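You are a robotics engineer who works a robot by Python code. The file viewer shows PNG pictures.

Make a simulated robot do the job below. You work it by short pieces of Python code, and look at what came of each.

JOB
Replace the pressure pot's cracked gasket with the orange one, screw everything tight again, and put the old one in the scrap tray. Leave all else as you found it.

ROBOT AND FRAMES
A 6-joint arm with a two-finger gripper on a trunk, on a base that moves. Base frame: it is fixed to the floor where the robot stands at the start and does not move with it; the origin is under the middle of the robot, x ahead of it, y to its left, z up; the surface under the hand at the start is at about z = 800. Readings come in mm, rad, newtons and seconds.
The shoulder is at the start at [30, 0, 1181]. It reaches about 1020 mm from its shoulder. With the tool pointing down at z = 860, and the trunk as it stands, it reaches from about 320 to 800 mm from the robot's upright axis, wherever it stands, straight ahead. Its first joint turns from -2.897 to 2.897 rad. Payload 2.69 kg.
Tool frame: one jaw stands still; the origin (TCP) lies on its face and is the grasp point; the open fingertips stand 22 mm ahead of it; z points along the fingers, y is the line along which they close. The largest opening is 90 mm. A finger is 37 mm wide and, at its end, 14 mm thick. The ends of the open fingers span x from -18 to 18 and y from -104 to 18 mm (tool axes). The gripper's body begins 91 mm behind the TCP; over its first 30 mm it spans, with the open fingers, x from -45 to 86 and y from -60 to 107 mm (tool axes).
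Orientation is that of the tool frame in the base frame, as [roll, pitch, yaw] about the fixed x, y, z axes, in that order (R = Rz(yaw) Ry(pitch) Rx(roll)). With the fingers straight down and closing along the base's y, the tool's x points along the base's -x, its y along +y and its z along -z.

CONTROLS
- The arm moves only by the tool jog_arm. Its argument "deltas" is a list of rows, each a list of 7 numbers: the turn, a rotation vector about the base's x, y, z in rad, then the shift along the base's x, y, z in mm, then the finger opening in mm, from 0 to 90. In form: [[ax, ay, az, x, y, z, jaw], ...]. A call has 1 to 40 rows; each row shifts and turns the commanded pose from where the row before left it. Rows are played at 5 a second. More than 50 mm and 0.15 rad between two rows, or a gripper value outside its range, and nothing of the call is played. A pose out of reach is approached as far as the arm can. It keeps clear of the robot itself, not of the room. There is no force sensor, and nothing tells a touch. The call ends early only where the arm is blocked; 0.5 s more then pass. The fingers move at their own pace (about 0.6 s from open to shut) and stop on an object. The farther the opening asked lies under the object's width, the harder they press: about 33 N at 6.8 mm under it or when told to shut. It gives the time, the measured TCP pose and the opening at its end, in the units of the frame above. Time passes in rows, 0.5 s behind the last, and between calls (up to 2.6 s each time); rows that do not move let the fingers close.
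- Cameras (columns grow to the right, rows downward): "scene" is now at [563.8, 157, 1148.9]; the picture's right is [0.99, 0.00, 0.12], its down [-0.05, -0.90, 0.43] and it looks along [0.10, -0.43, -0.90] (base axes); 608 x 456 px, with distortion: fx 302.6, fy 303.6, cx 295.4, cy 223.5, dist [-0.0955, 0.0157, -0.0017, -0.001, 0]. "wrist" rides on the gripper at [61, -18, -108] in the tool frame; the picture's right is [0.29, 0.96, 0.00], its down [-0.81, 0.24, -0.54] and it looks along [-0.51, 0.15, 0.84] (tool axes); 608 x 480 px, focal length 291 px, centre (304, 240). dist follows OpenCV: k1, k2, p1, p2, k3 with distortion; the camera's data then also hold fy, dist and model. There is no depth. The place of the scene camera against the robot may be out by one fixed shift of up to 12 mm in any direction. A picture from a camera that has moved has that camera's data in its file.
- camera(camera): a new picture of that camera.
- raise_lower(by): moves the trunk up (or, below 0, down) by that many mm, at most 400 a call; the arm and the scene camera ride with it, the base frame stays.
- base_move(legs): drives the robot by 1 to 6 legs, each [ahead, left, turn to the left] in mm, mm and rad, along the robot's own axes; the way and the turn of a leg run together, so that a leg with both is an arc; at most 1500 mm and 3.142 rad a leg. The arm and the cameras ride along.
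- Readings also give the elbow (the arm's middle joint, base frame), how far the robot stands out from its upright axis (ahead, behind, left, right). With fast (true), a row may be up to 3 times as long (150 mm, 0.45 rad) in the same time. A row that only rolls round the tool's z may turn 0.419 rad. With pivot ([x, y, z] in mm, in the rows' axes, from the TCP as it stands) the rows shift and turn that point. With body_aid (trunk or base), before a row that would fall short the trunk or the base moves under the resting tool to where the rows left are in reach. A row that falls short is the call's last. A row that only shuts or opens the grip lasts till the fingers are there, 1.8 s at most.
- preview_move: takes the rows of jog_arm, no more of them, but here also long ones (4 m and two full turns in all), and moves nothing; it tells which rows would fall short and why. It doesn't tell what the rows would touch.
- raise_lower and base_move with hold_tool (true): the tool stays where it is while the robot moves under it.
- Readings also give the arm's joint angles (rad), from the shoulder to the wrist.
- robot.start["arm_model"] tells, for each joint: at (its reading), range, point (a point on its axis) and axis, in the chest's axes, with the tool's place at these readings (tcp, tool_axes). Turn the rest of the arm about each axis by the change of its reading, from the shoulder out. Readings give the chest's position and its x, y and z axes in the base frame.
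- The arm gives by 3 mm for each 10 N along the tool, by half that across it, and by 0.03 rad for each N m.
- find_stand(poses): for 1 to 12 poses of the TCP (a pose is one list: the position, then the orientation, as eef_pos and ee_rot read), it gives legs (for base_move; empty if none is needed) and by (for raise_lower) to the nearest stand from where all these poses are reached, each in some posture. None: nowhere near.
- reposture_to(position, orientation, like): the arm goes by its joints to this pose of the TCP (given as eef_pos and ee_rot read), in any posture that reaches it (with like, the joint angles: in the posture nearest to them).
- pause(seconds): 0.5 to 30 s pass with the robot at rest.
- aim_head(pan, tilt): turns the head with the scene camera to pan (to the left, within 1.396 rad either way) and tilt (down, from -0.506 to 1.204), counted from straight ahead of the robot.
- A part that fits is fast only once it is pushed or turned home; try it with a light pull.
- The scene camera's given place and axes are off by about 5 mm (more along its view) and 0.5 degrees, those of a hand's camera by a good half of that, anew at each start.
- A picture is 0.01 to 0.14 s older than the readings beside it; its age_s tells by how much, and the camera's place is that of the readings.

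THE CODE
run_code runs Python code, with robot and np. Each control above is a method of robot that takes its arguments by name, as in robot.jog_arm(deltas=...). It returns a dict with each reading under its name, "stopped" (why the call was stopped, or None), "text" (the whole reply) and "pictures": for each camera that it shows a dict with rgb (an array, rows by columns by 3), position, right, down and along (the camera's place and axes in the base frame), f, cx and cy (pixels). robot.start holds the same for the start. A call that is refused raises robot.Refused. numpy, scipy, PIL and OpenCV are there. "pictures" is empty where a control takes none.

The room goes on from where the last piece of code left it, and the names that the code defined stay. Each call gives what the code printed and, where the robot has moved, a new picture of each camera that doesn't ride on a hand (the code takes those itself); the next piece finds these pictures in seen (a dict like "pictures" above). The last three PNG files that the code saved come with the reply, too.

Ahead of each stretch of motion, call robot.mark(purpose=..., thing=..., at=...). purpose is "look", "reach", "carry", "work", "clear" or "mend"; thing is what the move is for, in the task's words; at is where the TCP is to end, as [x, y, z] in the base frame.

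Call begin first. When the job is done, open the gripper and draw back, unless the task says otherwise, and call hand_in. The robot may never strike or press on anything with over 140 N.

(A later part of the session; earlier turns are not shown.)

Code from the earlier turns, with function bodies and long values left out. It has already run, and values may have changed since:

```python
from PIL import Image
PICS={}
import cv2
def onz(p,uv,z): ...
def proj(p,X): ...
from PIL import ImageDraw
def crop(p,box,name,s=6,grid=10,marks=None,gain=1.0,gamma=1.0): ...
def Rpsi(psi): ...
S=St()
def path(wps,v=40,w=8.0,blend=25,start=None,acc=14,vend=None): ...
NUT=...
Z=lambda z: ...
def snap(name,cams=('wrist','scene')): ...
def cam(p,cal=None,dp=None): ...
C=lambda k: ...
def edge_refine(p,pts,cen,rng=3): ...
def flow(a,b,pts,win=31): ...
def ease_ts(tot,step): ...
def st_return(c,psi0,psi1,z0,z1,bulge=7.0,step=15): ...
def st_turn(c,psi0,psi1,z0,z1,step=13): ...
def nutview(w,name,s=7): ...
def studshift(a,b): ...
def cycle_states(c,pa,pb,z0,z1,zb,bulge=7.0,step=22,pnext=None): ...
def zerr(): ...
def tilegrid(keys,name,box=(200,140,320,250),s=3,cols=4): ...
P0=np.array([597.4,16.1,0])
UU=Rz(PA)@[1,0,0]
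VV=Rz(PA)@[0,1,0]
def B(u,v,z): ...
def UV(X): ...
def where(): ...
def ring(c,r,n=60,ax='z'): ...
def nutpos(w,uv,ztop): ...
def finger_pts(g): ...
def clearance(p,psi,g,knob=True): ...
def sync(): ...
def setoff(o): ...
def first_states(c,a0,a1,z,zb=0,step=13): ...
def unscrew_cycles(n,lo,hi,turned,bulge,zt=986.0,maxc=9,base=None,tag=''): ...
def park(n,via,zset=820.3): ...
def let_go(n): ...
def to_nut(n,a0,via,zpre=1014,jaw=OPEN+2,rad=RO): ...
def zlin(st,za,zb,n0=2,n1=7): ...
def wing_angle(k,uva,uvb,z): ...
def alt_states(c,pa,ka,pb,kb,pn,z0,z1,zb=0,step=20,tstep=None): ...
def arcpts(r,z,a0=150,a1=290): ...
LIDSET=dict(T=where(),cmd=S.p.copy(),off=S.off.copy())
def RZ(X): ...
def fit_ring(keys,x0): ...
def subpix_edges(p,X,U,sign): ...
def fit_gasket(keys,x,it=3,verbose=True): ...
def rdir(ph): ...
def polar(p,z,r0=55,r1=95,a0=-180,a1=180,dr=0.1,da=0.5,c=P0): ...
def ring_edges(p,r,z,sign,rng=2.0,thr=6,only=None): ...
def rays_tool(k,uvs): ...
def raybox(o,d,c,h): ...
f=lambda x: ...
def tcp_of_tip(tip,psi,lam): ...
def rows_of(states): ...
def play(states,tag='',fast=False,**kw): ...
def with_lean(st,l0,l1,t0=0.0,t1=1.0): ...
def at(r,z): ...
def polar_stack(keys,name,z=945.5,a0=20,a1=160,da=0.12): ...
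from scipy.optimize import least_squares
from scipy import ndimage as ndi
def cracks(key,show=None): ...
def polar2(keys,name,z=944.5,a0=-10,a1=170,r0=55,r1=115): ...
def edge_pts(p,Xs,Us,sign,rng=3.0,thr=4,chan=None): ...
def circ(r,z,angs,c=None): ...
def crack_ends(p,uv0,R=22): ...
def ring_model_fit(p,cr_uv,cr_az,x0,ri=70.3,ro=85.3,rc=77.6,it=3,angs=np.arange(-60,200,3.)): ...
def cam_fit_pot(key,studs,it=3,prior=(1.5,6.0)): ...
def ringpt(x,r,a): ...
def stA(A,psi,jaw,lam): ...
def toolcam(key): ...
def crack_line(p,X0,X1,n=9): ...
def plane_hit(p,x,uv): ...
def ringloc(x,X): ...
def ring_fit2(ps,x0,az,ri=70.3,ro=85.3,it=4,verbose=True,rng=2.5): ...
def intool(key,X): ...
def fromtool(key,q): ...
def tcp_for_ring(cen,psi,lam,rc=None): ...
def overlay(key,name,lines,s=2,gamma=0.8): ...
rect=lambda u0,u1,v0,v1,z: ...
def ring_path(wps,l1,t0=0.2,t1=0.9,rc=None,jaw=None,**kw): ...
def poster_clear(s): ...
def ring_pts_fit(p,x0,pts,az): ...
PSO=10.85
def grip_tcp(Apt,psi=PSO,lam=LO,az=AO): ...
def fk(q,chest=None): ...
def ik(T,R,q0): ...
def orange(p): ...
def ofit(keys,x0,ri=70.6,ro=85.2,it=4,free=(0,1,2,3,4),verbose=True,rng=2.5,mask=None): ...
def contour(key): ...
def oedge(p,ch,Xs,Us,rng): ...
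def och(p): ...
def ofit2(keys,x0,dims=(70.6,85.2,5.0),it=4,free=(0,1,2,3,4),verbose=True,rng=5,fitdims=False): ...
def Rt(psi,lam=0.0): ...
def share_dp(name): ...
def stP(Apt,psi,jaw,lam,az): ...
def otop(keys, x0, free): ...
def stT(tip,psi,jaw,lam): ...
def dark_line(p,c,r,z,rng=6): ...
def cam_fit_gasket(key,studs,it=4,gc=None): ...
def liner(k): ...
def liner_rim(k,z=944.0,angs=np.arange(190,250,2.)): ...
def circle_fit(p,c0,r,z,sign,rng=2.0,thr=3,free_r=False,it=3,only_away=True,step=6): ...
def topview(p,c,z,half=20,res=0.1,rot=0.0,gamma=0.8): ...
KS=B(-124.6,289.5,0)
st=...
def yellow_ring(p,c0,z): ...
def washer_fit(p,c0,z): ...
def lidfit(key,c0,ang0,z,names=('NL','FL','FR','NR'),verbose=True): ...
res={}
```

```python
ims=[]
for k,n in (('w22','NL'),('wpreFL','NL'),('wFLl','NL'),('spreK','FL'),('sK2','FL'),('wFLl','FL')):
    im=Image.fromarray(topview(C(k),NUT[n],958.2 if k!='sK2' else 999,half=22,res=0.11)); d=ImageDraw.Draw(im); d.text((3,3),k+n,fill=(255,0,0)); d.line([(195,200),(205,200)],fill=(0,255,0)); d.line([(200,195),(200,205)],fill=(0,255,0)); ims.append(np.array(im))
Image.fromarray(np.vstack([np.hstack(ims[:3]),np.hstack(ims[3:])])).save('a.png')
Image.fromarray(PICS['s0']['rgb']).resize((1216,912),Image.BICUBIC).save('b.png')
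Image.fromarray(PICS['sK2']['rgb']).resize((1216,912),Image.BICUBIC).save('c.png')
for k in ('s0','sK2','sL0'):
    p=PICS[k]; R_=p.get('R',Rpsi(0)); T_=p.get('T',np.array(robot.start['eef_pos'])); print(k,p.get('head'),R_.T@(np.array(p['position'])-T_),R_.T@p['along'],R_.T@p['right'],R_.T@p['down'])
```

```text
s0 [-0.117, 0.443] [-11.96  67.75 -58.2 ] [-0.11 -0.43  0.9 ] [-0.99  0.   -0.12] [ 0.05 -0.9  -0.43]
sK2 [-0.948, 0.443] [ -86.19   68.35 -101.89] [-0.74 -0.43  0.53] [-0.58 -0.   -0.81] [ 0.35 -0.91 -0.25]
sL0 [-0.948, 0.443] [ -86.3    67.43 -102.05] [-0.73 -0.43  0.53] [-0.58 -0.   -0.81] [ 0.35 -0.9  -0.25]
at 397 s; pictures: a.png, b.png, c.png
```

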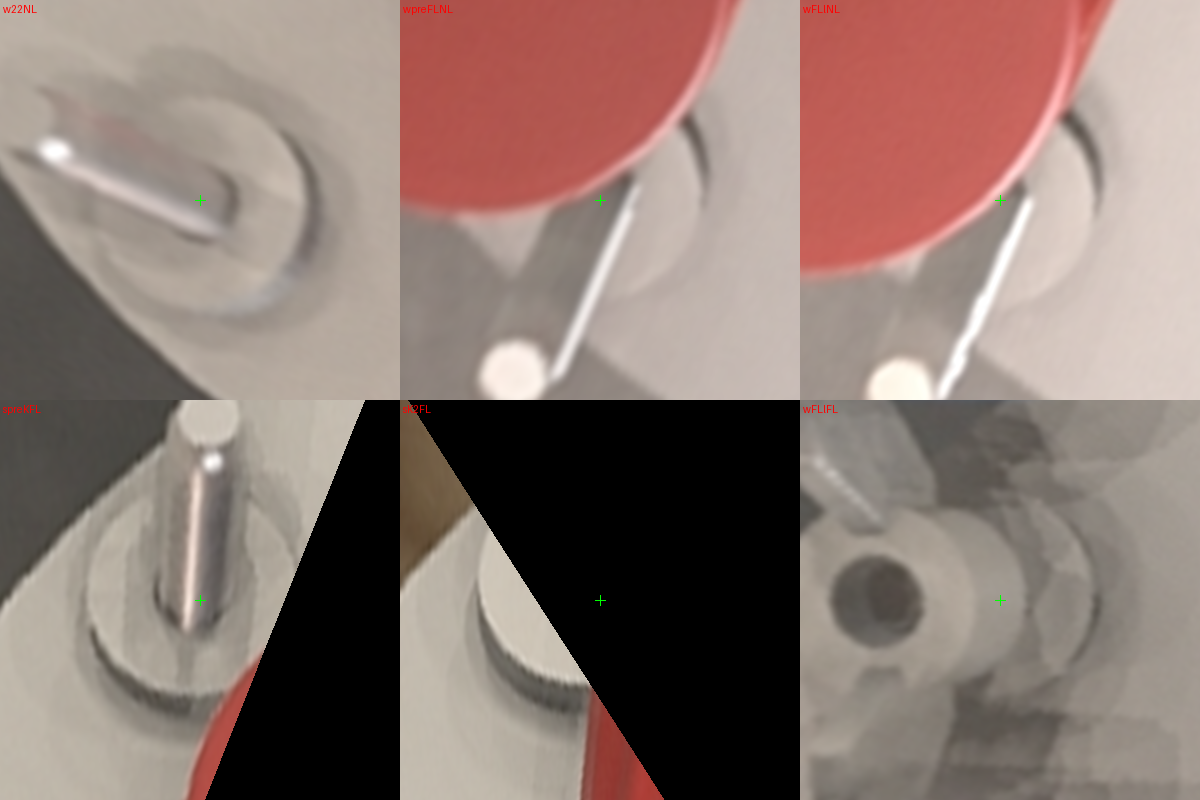

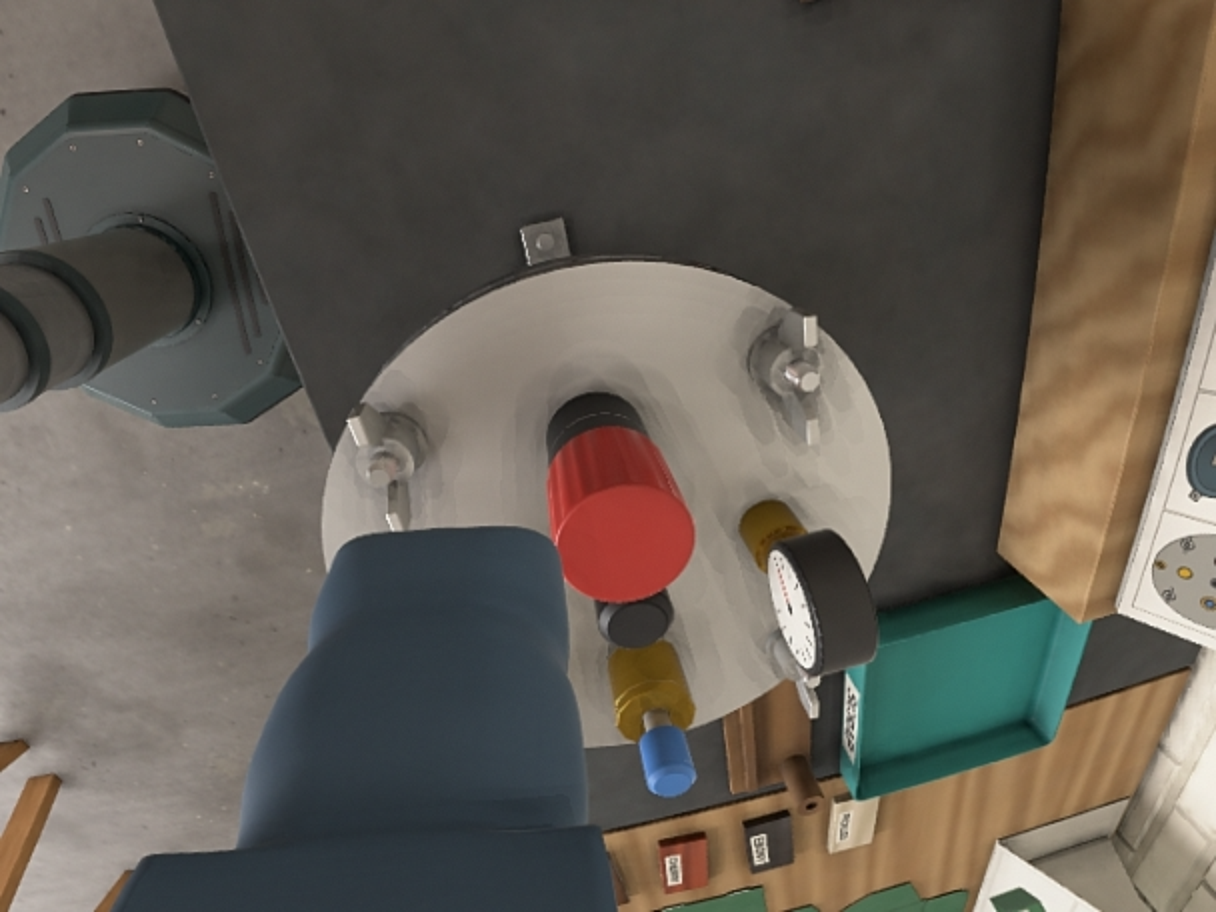

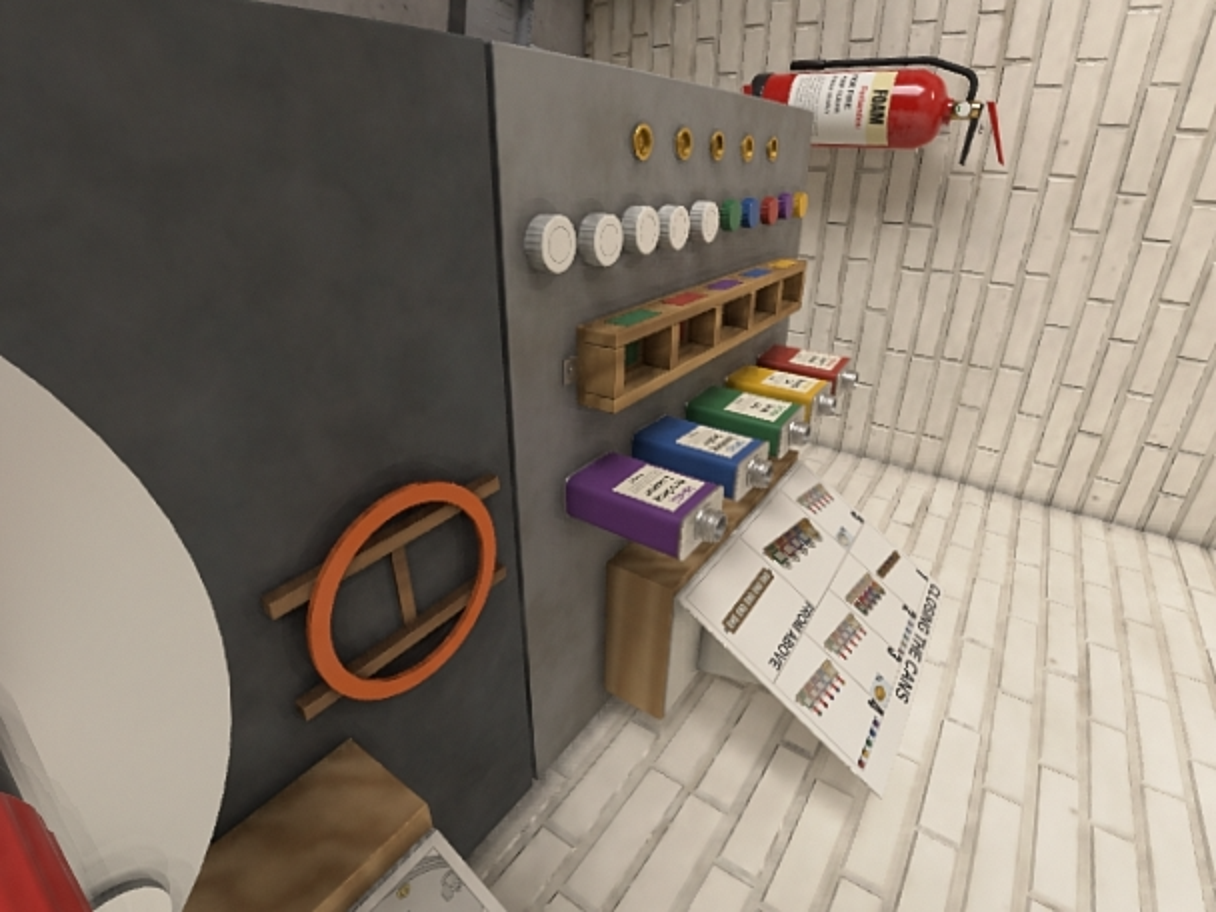

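```python
ims=[crop(PICS[k],(430,60,520,145),None,s=5,grid=0,gamma=0.8) for k in ('wK0','wK1','wK2','wK3','wK4','wK5')]
Image.fromarray(np.vstack([np.hstack(ims[:3]),np.hstack(ims[3:])])).save('a.png')
for k in ('wK0','wK1','wK2','wK3','wK4','wK5'):
    p=toolcam(k); 
    q=dict(p); 
    # work in a frame with z up: flip tool frame
    F=np.diag([-1.,1,-1]); q['position']=F@p['position']
    for kk in ('right','down','along'): q[kk]=F@p[kk]
    zt=-29.0
    sav=(P0.copy(),)
    U=np.array([[np.cos(a),np.sin(a),0] for a in np.radians(np.arange(0,360,3.))]); c=np.array([0,-12,zt])
    for _ in range(3):
        X=c+U*110; ok=((X-q['position'])*U).sum(1)>0; e=edge_pts(q,X[ok],U[ok],-1,rng=4,thr=6); Q=onz(q,e,zt)[:,:2]
        o=least_squares(lambda x: np.hypot(*(Q-x[:2]).T)-x[2],np.r_[c[:2],110],loss='cauchy',f_scale=0.3); c[:2]=o.x[:2]
    yc,yr,yn=yellow_ring(q,c+[0,97.6,0],zt+0.3)
    d=(yc-c)[:2]; d/=np.linalg.norm(d); e1=np.r_[d,0]; e2=np.r_[-d[1],d[0],0]; h=c+(e1+e2)*94.3/np.sqrt(2)*o.x[2]/109.6
    co,ro_,no,eo=circle_fit(q,h,11.5,zt+2.4,-1,rng=3,thr=3,free_r=True,only_away=True,it=5)
    print(k,'lid c',c.round(2),'R',o.x[2].round(2),'dir',np.degrees(np.arctan2(-d[0],d[1])).round(2),'NR off (lid u,v)',np.round([-(co-h)@e1,-(co-h)@e2],2),round(ro_,2),no)
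```

```text
wK0 lid c [  1.32 -12.57 -29.  ] R 110.73 dir -0.03 NR off (lid u,v) [0.23 0.03] 11.57 31
wK1 lid c [  1.31 -12.61 -29.  ] R 110.73 dir -0.05 NR off (lid u,v) [ 0.2  -0.02] 11.56 33
wK2 lid c [  1.3  -12.62 -29.  ] R 110.71 dir -0.04 NR off (lid u,v) [-0.19 -0.06] 11.58 35
Traceback (most recent call last):
  File "code146", line 18, in <module>
    print(k,'lid c',c.round(2),'R',o.x[2].round(2),'dir',np.degrees(np.arctan2(-d[0],d[1])).round(2),'NR off (lid u,v)',np.round([-(co-h)@e1,-(co-h)@e2],2),round(ro_,2),no)
                                                                                                                                    ~~^~
TypeError: unsupported operand type(s) for -: 'NoneType' and 'float'
at 397 s; pictures: a.png
```

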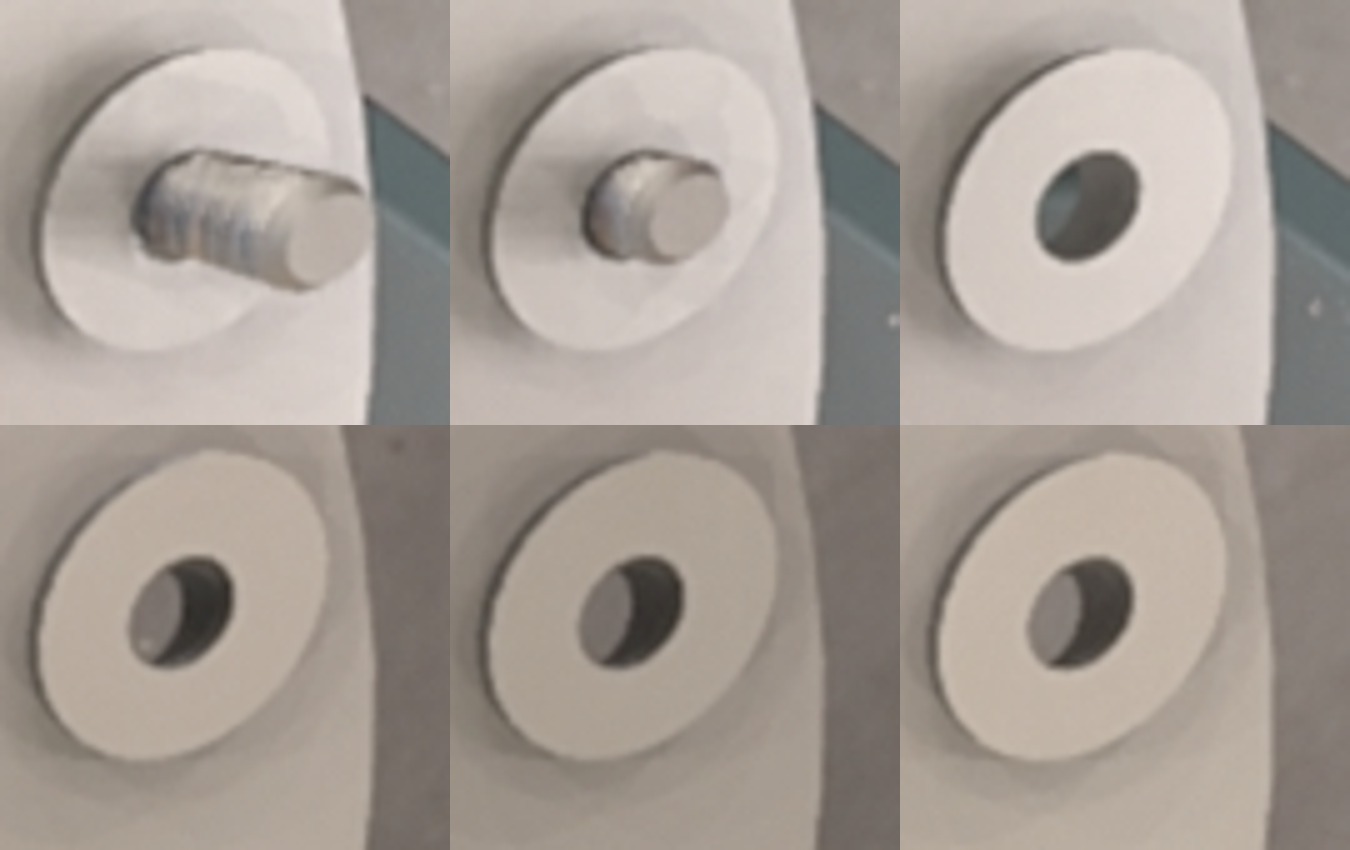

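```python
def chans(p):
    a=p['rgb'].astype(np.float32); G=lambda x: cv2.GaussianBlur(x,(0,0),0.45)
    return dict(gray=G(a.mean(2)),red=G(a[...,0]-a[...,1]),yel=G(a[...,1]-a[...,2]),blue=G(a[...,2]-a[...,0]))
def cpts(p,ch,c,r,sign,rng,thr,away=True,step=5,nofinger=True):
    U=np.array([rdir(a) for a in np.arange(0,360,step)]); X=c+U*r; d=(X-p['position'])
    ok=(d*U).sum(1)>-0.05*np.linalg.norm(d,axis=1) if away else np.ones(len(U),bool)
    e=edge_pts(p,X[ok],U[ok],sign,rng=rng,thr=thr,chan=ch)
    if len(e) and nofinger:
        a=p['rgb'].astype(int); bl=ndi.binary_dilation(a[...,2]-a[...,0]>6,iterations=4); e=e[~bl[e[:,1].round().astype(int),e[:,0].round().astype(int)]]
    return e
LM={'edge':[0,0,0,109.6,'gray',-1,6,True],'guide':[-97.6,0,0.3,9.15,'yel',-1,10,False],'red':[0,52.4,62,17.5,'red',-1,15,True],'knob':[0,0,36.5,12.3,'gray',1,10,True],'yel':[-55,0,34,13.5,'yel',-1,15,True]}
def lid_world(x,q): return np.r_[x[:2],x[2]+q[2]]+rdir(x[3])*q[0]+rdir(x[3]+90)*q[1]
def lid_obs(p,x,rng,ch):
    O=[]
    for n,m in LM.items():
        e=cpts(p,ch[m[4]],lid_world(x,m[:3]),m[3],m[5],rng,m[6],m[7],step=2 if n=='edge' else 6)
        if len(e)>=5: O.append((n,e))
    return O
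def lid_res(p,x,O,LM_=None):
    out=[]
    for n,e in O:
        m=(LM_ or LM)[n]; c=lid_world(x,m[:3]); out.append(np.hypot(*(onz(p,e,c[2])[:,:2]-c[:2]).T)-m[3])
    return out
def lid_pose(key,x0,zfix=False,verbose=True,p=None):
    p=p or C(key); ch=chans(p); x=np.array(x0,float)
    for rng in (4,3,1.8,1.5):
        O=lid_obs(p,x,rng,ch)
        x=least_squares(lambda y: np.r_[np.concatenate(lid_res(p,y,O)),(y[2]-x0[2])*(10 if zfix else 0.1),(y[3]-x0[3])*0.1],x,loss='cauchy',f_scale=0.25).x
    if verbose: print(key,UV(x[:3]).round(2),x[3].round(2),[(n,len(r),round(float(np.median(np.abs(r))),2)) for (n,e),r in zip(O,lid_res(p,x,O))])
    return x,O
KEYS={'wL0':np.r_[B(-123.4,287.4,801.8),-89.5],'wK7':np.r_[B(-122,286.9,801.8),-89.4],'wK6':np.r_[B(-123.2,286.6,801.5),-89.4],'wK5':np.r_[B(-123.4,287.9,801.8),-89.4],'wK0':np.r_[B(0.9,2,957.5),0.2],'wpreK':np.r_[B(0.5,0.9,956),0.1],'w0':np.r_[B(0,0,956),0]}
for it in range(3):
    OB={}
    for k in KEYS: KEYS[k],OB[k]=lid_pose(k,KEYS[k],verbose=(it==2))
    names=['guide','red','knob','yel']; ks=list(KEYS); PS={k:C(k) for k in ks}
    def unpack(y):
        M={n:list(LM[n]) for n in LM}
        M['guide'][0],M['guide'][3]=y[0],y[1]
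        for i,n in enumerate(names[1:]): M[n][:4]=y[2+4*i:6+4*i]
        return M,y[14:].reshape(-1,4)
    y0=np.r_[LM['guide'][0],LM['guide'][3],np.concatenate([LM[n][:4] for n in names[1:]]),np.concatenate([KEYS[k] for k in ks])].astype(float)
    def f(y):
        M,X=unpack(y); return np.concatenate([np.concatenate(lid_res(PS[k],x,OB[k],M)) for k,x in zip(ks,X)])
    o=least_squares(f,y0,loss='cauchy',f_scale=0.25,max_nfev=30); LM,X=unpack(o.x)
    for k,x in zip(ks,X): KEYS[k]=x
print({n:np.round(m[:4],2).tolist() for n,m in LM.items()})
```

```text
wL0 [-123.32  287.36  802.24] -89.48 [('edge', 79, 0.06), ('guide', 60, 0.05), ('red', 48, 0.14), ('knob', 40, 0.05), ('yel', 37, 0.05)]
wK7 [-122.45  286.85  802.98] -89.37 [('edge', 94, 0.06), ('guide', 60, 0.11), ('red', 35, 0.15), ('knob', 37, 0.11), ('yel', 25, 0.16)]
wK6 [-123.24  286.66  801.55] -89.41 [('edge', 71, 0.07), ('guide', 60, 0.05), ('red', 34, 0.05), ('knob', 31, 0.2), ('yel', 17, 0.06)]
wK5 [-123.85  287.83  802.29] -89.53 [('edge', 72, 0.07), ('guide', 60, 0.06), ('red', 34, 0.12), ('knob', 21, 0.19), ('yel', 21, 0.07)]
wK0 [  0.93   1.1  957.93] 0.23 [('edge', 69, 0.1), ('guide', 60, 0.06), ('red', 34, 0.11), ('knob', 21, 0.19), ('yel', 20, 0.34)]
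wpreK [  0.56   0.96 956.29] 0.2 [('edge', 81, 0.08), ('guide', 60, 0.08), ('red', 34, 0.1), ('knob', 36, 0.08), ('yel', 25, 0.15)]
w0 [ -0.75   0.98 957.5 ] 0.04 [('edge', 115, 0.15), ('guide', 60, 0.07), ('red', 36, 0.12), ('knob', 34, 0.08), ('yel', 36, 0.08)]
{'edge': [0.0, 0.0, 0.0, 109.6], 'guide': [-97.54, 0.0, 0.3, 9.11], 'red': [-0.67, 51.48, 63.63, 17.71], 'knob': [-0.2, -0.21, 33.97, 12.8], 'yel': [-54.91, -0.12, 33.63, 12.18]}
at 397 s; pictures: none, as the robot has not moved
```

```python
HOLE={'FL':np.array([66.7,66.7]),'NL':np.array([-66.7,66.7]),'NR':np.array([-66.7,-66.7]),'FR':np.array([66.7,-66.7])}
WOFF={'NL':np.array([-1.1,-2.5]),'FL':np.array([-1.55,-.16]),'NR':np.array([1.2,-0.9]),'FR':np.array([-0.8,-0.5])}
def washer_off(key,x,n,o0=None,p=None,verbose=True):
    p=p or C(key); g=chans(p)['gray']; o=np.array(WOFF[n] if o0 is None else o0,float)
    for rng in (2.5,1.6,1.2):
        c=lid_world(x,np.r_[HOLE[n]+o,2.4]); e1=cpts(p,g,c,11.5,-1,rng,2.5,True,step=6); e2=cpts(p,g,c,4.15,1,rng*0.8,8,False,step=12)
        if len(e1)+len(e2)<6: print('  no washer',n); return None
        def f(o,det=False):
            c=lid_world(x,np.r_[HOLE[n]+o,2.4]); r=[np.hypot(*(onz(p,e,c[2])[:,:2]-c[:2]).T)-rr if len(e) else np.zeros(0) for e,rr in ((e1,11.5),(e2,4.15))]
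            return r if det else np.concatenate(r)
        o=least_squares(f,o,loss='cauchy',f_scale=0.2).x
    if verbose: print('  ',key,n,'off',o.round(2),'|%.2f|'%np.hypot(*o),[(len(r),round(float(np.median(np.abs(r))),2)) for r in f(o,True) if len(r)])
    return o
for k,ns in (('wL0',('NL','FL')),('wK7',('NR','FR')),('wK6',('NR','FR')),('wK5',('NR','FR')),('wK0',('NR','FR')),('wpreK',('NR','FR'))):
    for n in ns: washer_off(k,KEYS[k],n,o0=(0,0) if k in('wK0','wpreK') else None)
XL=KEYS['wL0'].copy()
def lid_clear(T,psi,g,x):
    F=finger_pts(g); F=np.r_[F,F[F[:,1]>5]+[0,5,0]]
    Q=np.array(T)+F@Rpsi(psi).T-x[:3]; Q=np.c_[Q@rdir(x[3]),Q@rdir(x[3]+90),Q[:,2]+956]; d={}
    def cyl(u,v,r,zt):
        a=np.hypot(Q[:,0]-u,Q[:,1]-v)-r; b=Q[:,2]-zt; return np.where((a>0)&(b>0),np.hypot(a,b),np.maximum(a,b)).min()
    d['red']=cyl(0,52,17.7,1020);d['yel']=cyl(-55,0,14,991.5);d['gland']=cyl(0,-52.4,15.5,988);d['blue']=cyl(0,-52.4,9,1017.5);d['stem']=cyl(58,0,10,985);d['knob']=cyl(0,0,12.8,994)
    a=np.hypot(Q[:,1],Q[:,2]-1001.6)-22;b=abs(Q[:,0]-58)-9.2; d['gauge']=np.where((a>0)&(b>0),np.hypot(a,b),np.maximum(a,b)).min()
    k=min(d,key=d.get); return round(float(d[k])),k
for n in HOLE:
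    c=lid_world(XL,np.r_[HOLE[n],2.4])
    print(n,UV(c).round(0),[(psi,lid_clear(c+Rpsi(psi)@[0,3,0]+Z(28.5),psi,20,XL)) for psi in (-30,-10,11,30,45,60,75,90,101,120)])
```

```text
wL0 NL off [-1.03 -2.47] |2.67| [(35, 0.08), (30, 0.16)]
   wL0 FL off [-1.64 -0.27] |1.66| [(36, 0.07), (30, 0.22)]
   wK7 NR off [ 1.16 -0.95] |1.50| [(37, 0.05), (30, 0.06)]
   wK7 FR off [-0.75 -0.35] |0.83| [(21, 0.05), (30, 0.04)]
   wK6 NR off [ 0.93 -0.96] |1.34| [(36, 0.04), (30, 0.09)]
   wK6 FR off [-0.61 -0.58] |0.84| [(8, 0.04)]
   wK5 NR off [ 1.17 -1.04] |1.56| [(35, 0.02), (30, 0.08)]
   wK5 FR off [-0.35 -0.34] |0.49| [(8, 0.03)]
   wK0 NR off [0.17 0.12] |0.21| [(31, 0.05), (25, 0.19)]
   wK0 FR off [-0.5  -0.38] |0.62| [(8, 0.03)]
   wpreK NR off [0.37 0.06] |0.37| [(34, 0.1), (22, 0.17)]
   wpreK FR off [-0.77 -0.39] |0.86| [(15, 0.05), (13, 0.11)]
FL [-56. 221. 805.] [(-30, (17, 'gauge')), (-10, (20, 'red')), (11, (22, 'red')), (30, (21, 'gauge')), (45, (18, 'gauge')), (60, (16, 'gauge')), (75, (16, 'gauge')), (90, (18, 'gauge')), (101, (19, 'gauge')), (120, (16, 'gauge'))]
NL [-57. 355. 805.] [(-30, (4, 'red')), (-10, (-2, 'red')), (11, (-2, 'red')), (30, (5, 'red')), (45, (15, 'red')), (60, (26, 'red')), (75, (28, 'yel')), (90, (29, 'yel')), (101, (31, 'red')), (120, (24, 'red'))]
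NR [-191.  353.  805.] [(-30, (23, 'gland')), (-10, (11, 'gland')), (11, (5, 'gland')), (30, (6, 'gland')), (45, (7, 'gland')), (60, (11, 'yel')), (75, (6, 'yel')), (90, (7, 'yel')), (101, (6, 'yel')), (120, (10, 'yel'))]
FR [-189.  220.  805.] [(-30, (17, 'gauge')), (-10, (21, 'gauge')), (11, (27, 'gauge')), (30, (27, 'gland')), (45, (21, 'gauge')), (60, (14, 'gauge')), (75, (4, 'gauge')), (90, (-2, 'gauge')), (101, (-4, 'gauge')), (120, (-5, 'gauge'))]
at 397 s; pictures: none, as the robot has not moved
```

```python
PSW=60
def over(n,x,off,dz): return lid_world(x,np.r_[HOLE[n]+off,2.4])+Rpsi(PSW)@[0,3,0]+Z(28.5+dz)
Tw=over('FL',XL,WOFF['FL'],4)
robot.mark(purpose='mend',thing='washer on the lid',at=[float(v) for v in Tw-Z(4)])
st=path([(B(-40,232,905),PSW-8,20),(Tw+Z(25),PSW,20),(Tw,PSW,20,10)],v=26,w=8,acc=10,blend=25)
print([lid_clear(s[0],s[1],s[2],XL) for s in st])
play(st,'over FL'); snap('L1',('wrist',))
def wlook(name,n,o0=None):
    global XLk
    k='w'+name; x,_=lid_pose(k,XL); o=washer_off(k,x,n,o0); XLk=x
    if o is not None:
        c=lid_world(x,np.r_[HOLE[n]+o,2.4]); print('   washer in tool',intool(k,c).round(2))
    p=C(k); uv=proj(p,lid_world(x,np.r_[HOLE[n],2.4]))
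    a=crop(p,(uv[0]-60,uv[1]-60,uv[0]+60,uv[1]+60),None,s=6,grid=0,gamma=0.8,marks=proj(p,[lid_world(x,np.r_[HOLE[n]+r*np.array([np.cos(t),np.sin(t)]),2.4]) for r in (4.15,11.5) for t in np.radians(np.arange(0,360,15))]))
    b=Image.fromarray(p['rgb']).resize((912,720),Image.BICUBIC); Image.fromarray(np.hstack([a.resize((720,720)),b])).save('a.png')
    return o
o=wlook('L1','FL')
```

```text
[(36, 'red'), (33, 'red'), (30, 'red'), (26, 'red'), (26, 'red'), (28, 'red'), (24, 'red'), (22, 'gauge'), (19, 'gauge'), (19, 'red'), (17, 'gauge')]
over FL t=400.0 cmd=[497.67 225.85 837.14] psi=60.0 | meas=[496.5 226.  837.1] d=[-1.17  0.15 -0.04] dpsi=0.02 lean=[-0.4  -0.17] gap=20.1 q7=-0.393 stop=None
  snap L1 T [497.13 225.31 835.69] d [-0.54 -0.54 -1.45] lean [-0.18 -0.15]
wL1 [-122.76  286.65  801.29] -89.59 [('edge', 65, 0.09), ('guide', 18, 0.15), ('knob', 28, 0.33), ('yel', 28, 0.46)]
   wL1 FL off [-1.99 -0.16] |1.99| [(16, 0.04), (29, 0.06)]
   washer in tool [-0.85 -3.83 31.99]
at 400 s; pictures: scene, a.png
```

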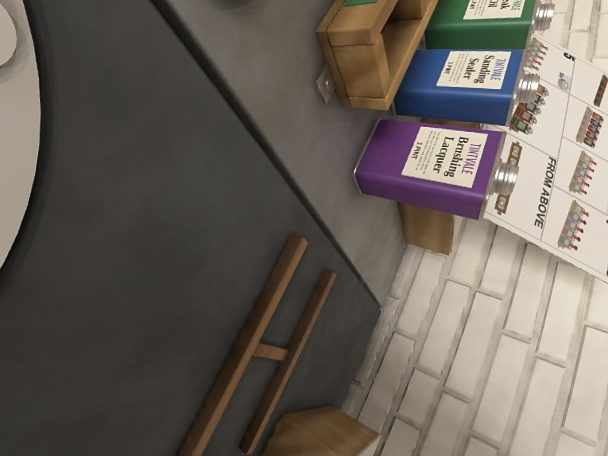

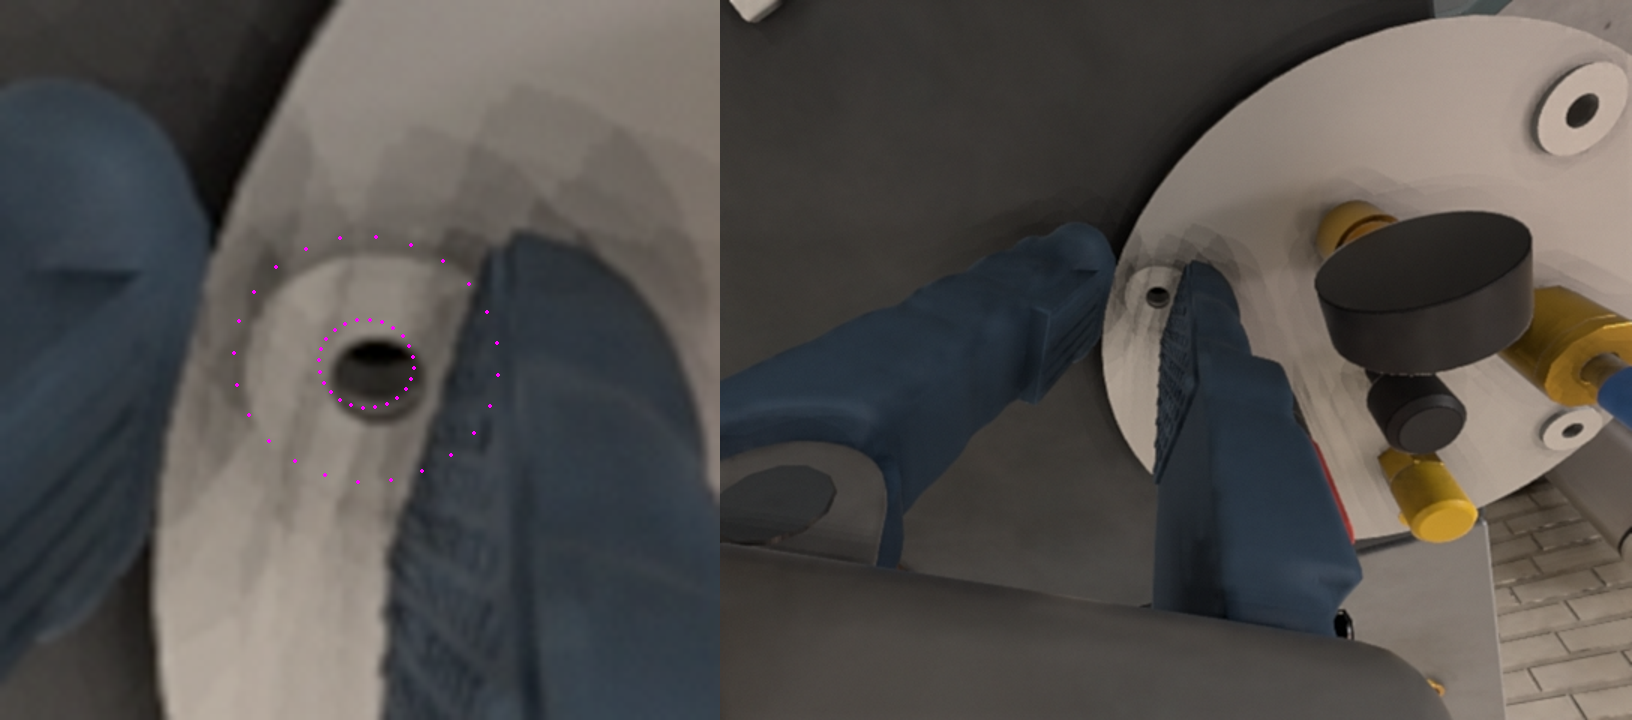

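```python
def lidvec(o): return rdir(XL[3])*o[0]+rdir(XL[3]+90)*o[1]
p0=S.p.copy(); pd=p0-Z(4.6); d=-lidvec([-1.85,-0.2])
play([(p0-Z(3),PSW,20),(pd,PSW,20),(pd,PSW,20),(pd+d*0.6,PSW,20),(pd+d*1.15,PSW,20)],'drag FL'); snap('L2',('wrist',))
o=wlook('L2','FL',(-0.5,0))
```

```text
drag FL t=401.3 cmd=[498.32 223.81 832.54] psi=60.0 | meas=[498.3 222.8 833.2] d=[-0.02 -1.01  0.66] dpsi=-0.09 lean=[-0.34 -0.07] gap=20.1 q7=-0.401 stop=None
  snap L2 T [498.05 224.41 832.32] d [-0.27  0.61 -0.22] lean [-0.15 -0.04]
wL2 [-122.65  288.13  801.76] -89.62 [('edge', 64, 0.11), ('guide', 19, 0.26), ('knob', 25, 0.34), ('yel', 25, 0.37)]
   wL2 FL off [-0.77 -0.22] |0.80| [(16, 0.1), (23, 0.07)]
   washer in tool [-1.29 -2.47 28.16]
at 401 s; pictures: scene, a.png
```

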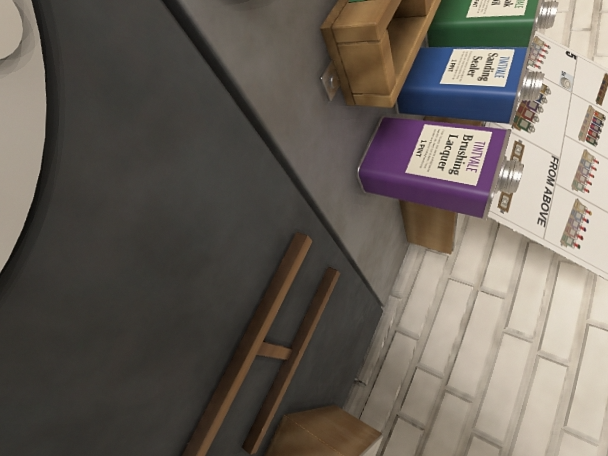

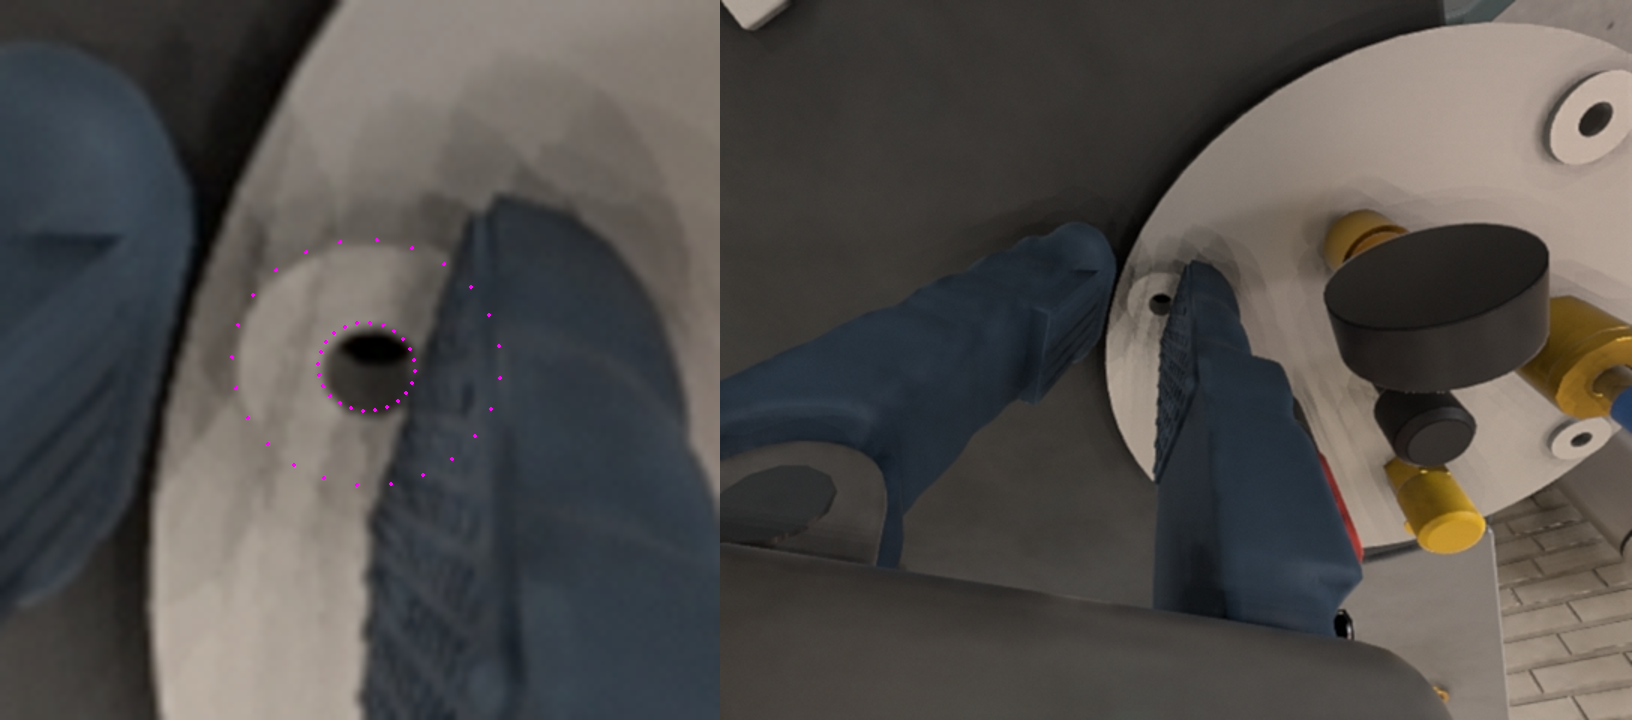

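```python
for k in ('wL1','wL2'):
    x,_=lid_pose(k,XL,verbose=False)
    for n in ('FR','NR'): washer_off(k,x,n)
play([(S.p-lidvec([-0.75,-0.2])-Z(0.2),PSW,20)],'drag FL'); snap('L3',('wrist',))
o=wlook('L3','FL',(0,0))
```

```text
wL1 FR off [-0.73 -0.45] |0.85| [(25, 0.08), (30, 0.06)]
   wL1 NR off [ 0.97 -1.36] |1.67| [(31, 0.08), (30, 0.12)]
   wL2 FR off [-0.68 -0.4 ] |0.78| [(16, 0.06), (30, 0.06)]
   wL2 NR off [ 0.99 -1.39] |1.71| [(30, 0.12), (30, 0.12)]
drag FL t=402.0 cmd=[498.66 223.11 832.34] psi=60.0 | meas=[497.6 223.6 831.9] d=[-1.06  0.49 -0.44] dpsi=0.02 lean=[-0.26 -0.05] gap=20.1 q7=-0.401 stop=None
  snap L3 T [498.11 222.45 832.98] d [-0.55 -0.66  0.64] lean [-0.16 -0.07]
wL3 [-122.72  286.94  802.39] -89.59 [('edge', 67, 0.09), ('guide', 18, 0.27), ('knob', 22, 0.35), ('yel', 23, 0.39)]
   wL3 FL off [-0.33 -0.34] |0.48| [(17, 0.13), (23, 0.04)]
   washer in tool [-1.67 -2.35 28.19]
at 402 s; pictures: scene, a.png
```

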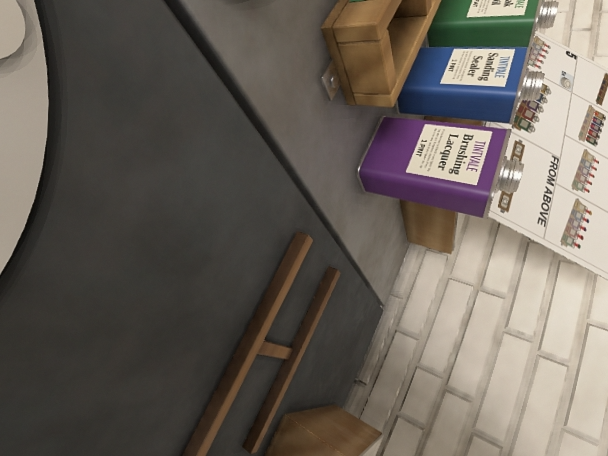

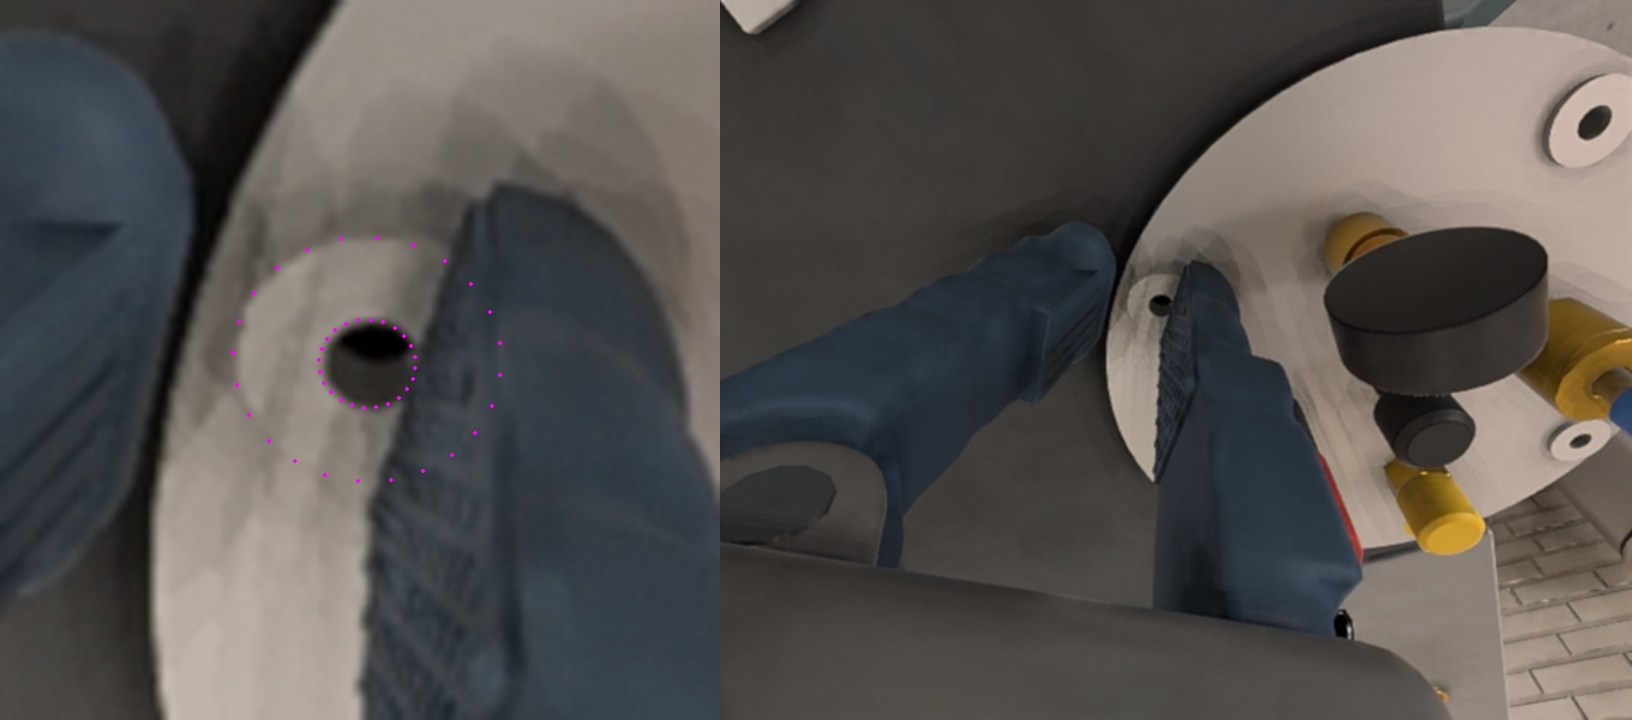

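```python
WOFF['FL']=o
Tw=over('NL',XL,WOFF['NL'],3)
robot.mark(purpose='mend',thing='washer on the lid',at=[float(v) for v in Tw-Z(3)])
st=path([(S.p+Z(14),PSW,20,6),(B(-18,250,862),PSW,20),(B(-16,325,862),PSW,20),(Tw+Z(14),PSW,20),(Tw,PSW,20,8)],v=28,w=8,acc=10,blend=20)
print([lid_clear(s[0],s[1],s[2],XL) for s in st])
if min(lid_clear(s[0],s[1],s[2],XL)[0] for s in st)>7:
    play(st,'over NL'); snap('L4',('wrist',)); o=wlook('L4','NL')
```

```text
[(18, 'gauge'), (21, 'gauge'), (21, 'red'), (26, 'red'), (16, 'red'), (15, 'red'), (25, 'red'), (28, 'red'), (26, 'red'), (25, 'red'), (25, 'red')]
over NL t=404.7 cmd=[469.17 355.73 836.14] psi=60.0 | meas=[468.3 355.2 834.6] d=[-0.87 -0.53 -1.54] dpsi=-0.09 lean=[-0.14 -0.05] gap=20.1 q7=-0.148 stop=None
  snap L4 T [469.51 354.48 834.45] d [ 0.34 -1.25 -1.68] lean [-0.08 -0.11]
wL4 [-122.95  286.88  802.14] -89.48 [('edge', 57, 0.07), ('guide', 60, 0.07), ('red', 37, 0.04), ('yel', 36, 0.09)]
   wL4 NL off [-1.23 -2.25] |2.57| [(18, 0.15), (24, 0.07)]
   washer in tool [-1.13 -2.78 29.92]
at 405 s; pictures: scene, a.png
```

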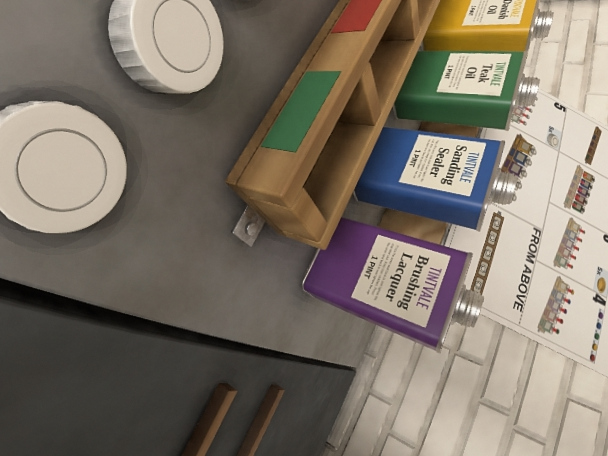

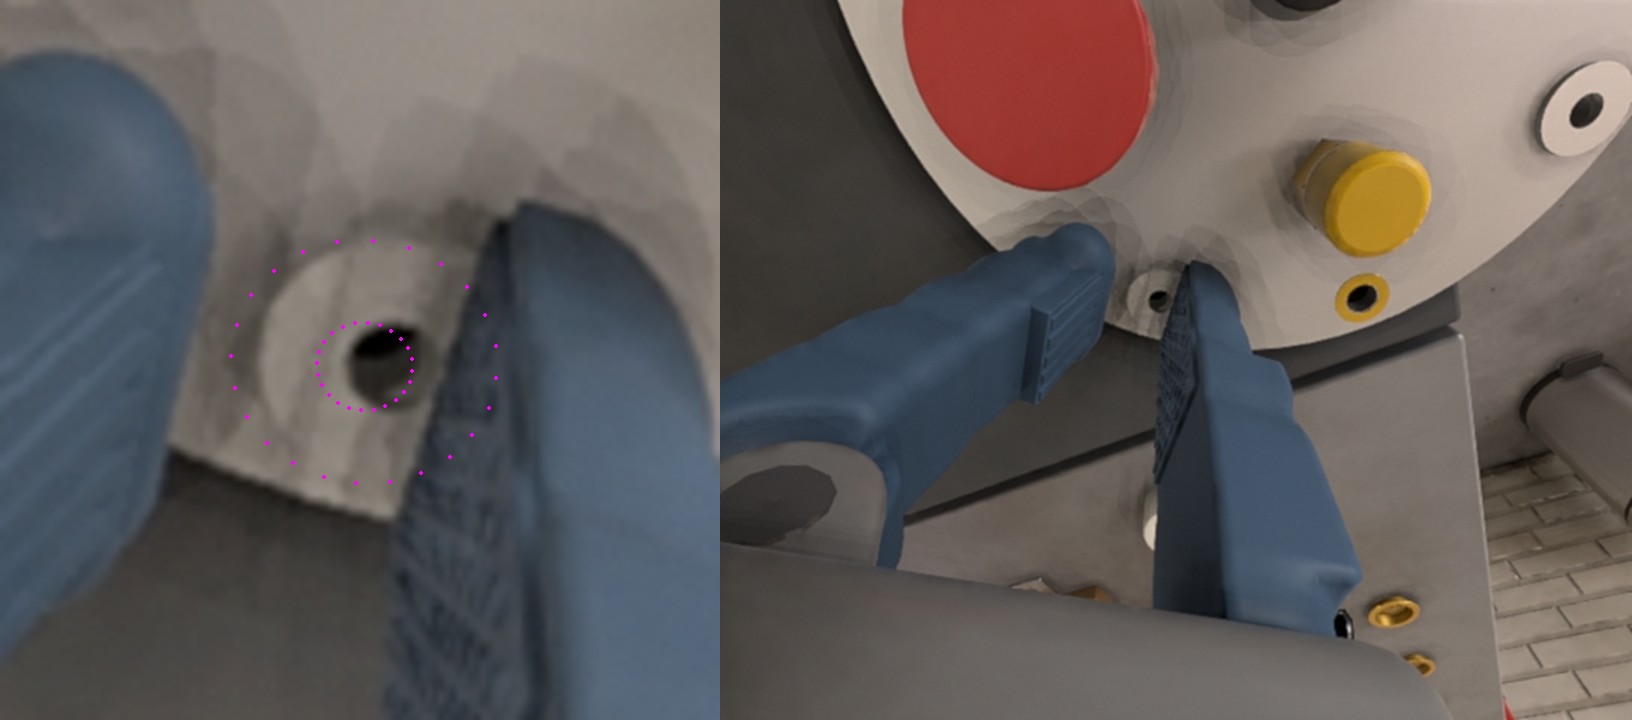

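```python
p0=S.p.copy(); pd=p0-Z(3.0); d=lidvec([1.35,2.1])
play([(p0-Z(2),PSW,20),(pd,PSW,20),(pd,PSW,20),(pd+d*0.45,PSW,20),(pd+d*0.9,PSW,20),(pd+d*1.25,PSW,20)],'drag NL'); snap('L5',('wrist',))
o=wlook('L5','NL',(-0.2,-0.6))
```

```text
drag NL t=406.0 cmd=[472.08 354.59 833.14] psi=60.0 | meas=[471.7 355.4 832.4] d=[-0.38  0.81 -0.74] dpsi=-0.09 lean=[-0.14 -0.05] gap=20.1 q7=-0.157 stop=None
  snap L5 T [472.3  354.36 831.93] d [ 0.22 -0.23 -1.21] lean [-0.03  0.03]
wL5 [-122.54  287.61  801.35] -89.55 [('edge', 55, 0.08), ('guide', 60, 0.05), ('red', 37, 0.06), ('yel', 36, 0.09)]
   wL5 NL off [-0.78 -0.79] |1.11| [(14, 0.11), (20, 0.05)]
   washer in tool [-1.21 -1.65 28.18]
at 406 s; pictures: scene, a.png
```

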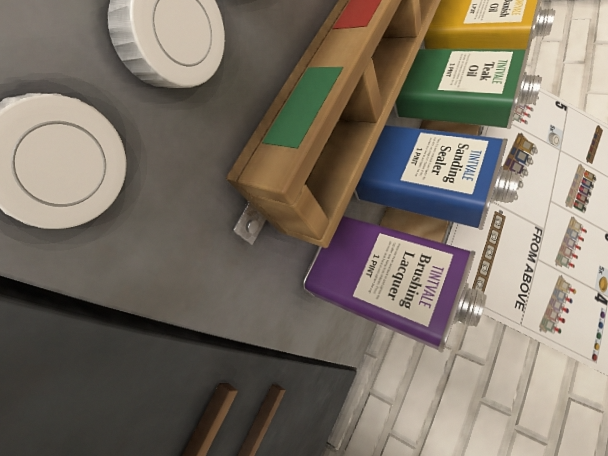

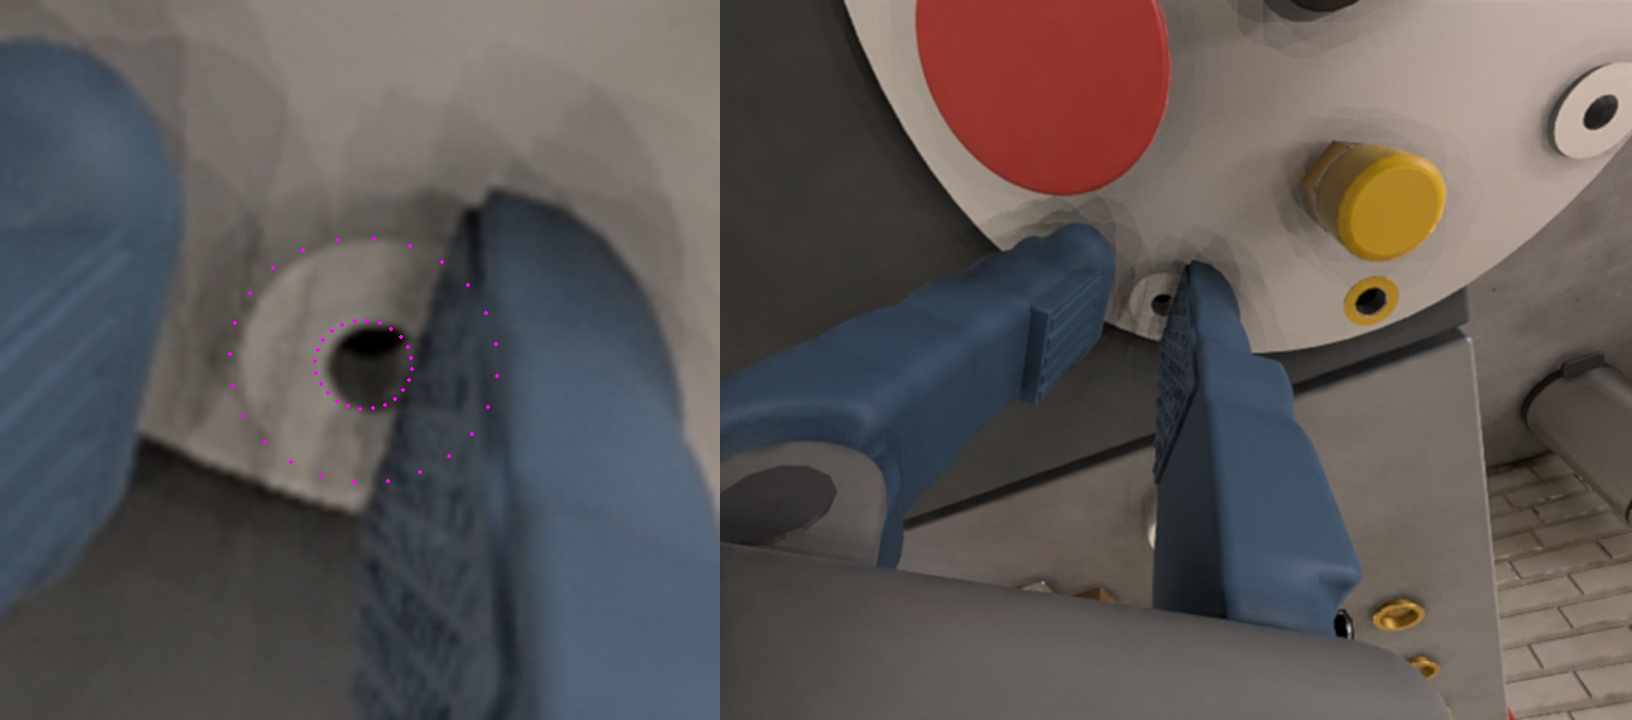

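```python
d=lidvec([1.35,0.7])
play([(S.p+d*0.5-Z(0.4),PSW,20),(S.p+d-Z(0.4),PSW,20)],'drag NL'); snap('L6',('wrist',))
o=wlook('L6','NL',(0,-0.2)); washer_off('wL6',XLk,'NR')
```

```text
drag NL t=406.5 cmd=[473.03 353.41 832.74] psi=60.0 | meas=[471.5 353.9 834.1] d=[-1.53  0.49  1.36] dpsi=-0.09 lean=[-0.08  0.05] gap=20.1 q7=-0.157 stop=None
  snap L6 T [472.42 354.33 832.21] d [-0.61  0.93 -0.52] lean [-0.04 -0.07]
wL6 [-122.37  288.26  801.65] -89.61 [('edge', 55, 0.05), ('guide', 60, 0.05), ('red', 37, 0.05), ('yel', 36, 0.16)]
   wL6 NL off [-0.23 -0.85] |0.88| [(15, 0.06), (18, 0.07)]
   washer in tool [-1.36 -1.63 28.16]
   wL6 NR off [ 1.11 -1.34] |1.74| [(14, 0.04), (30, 0.06)]
at 407 s; pictures: scene, a.png
```

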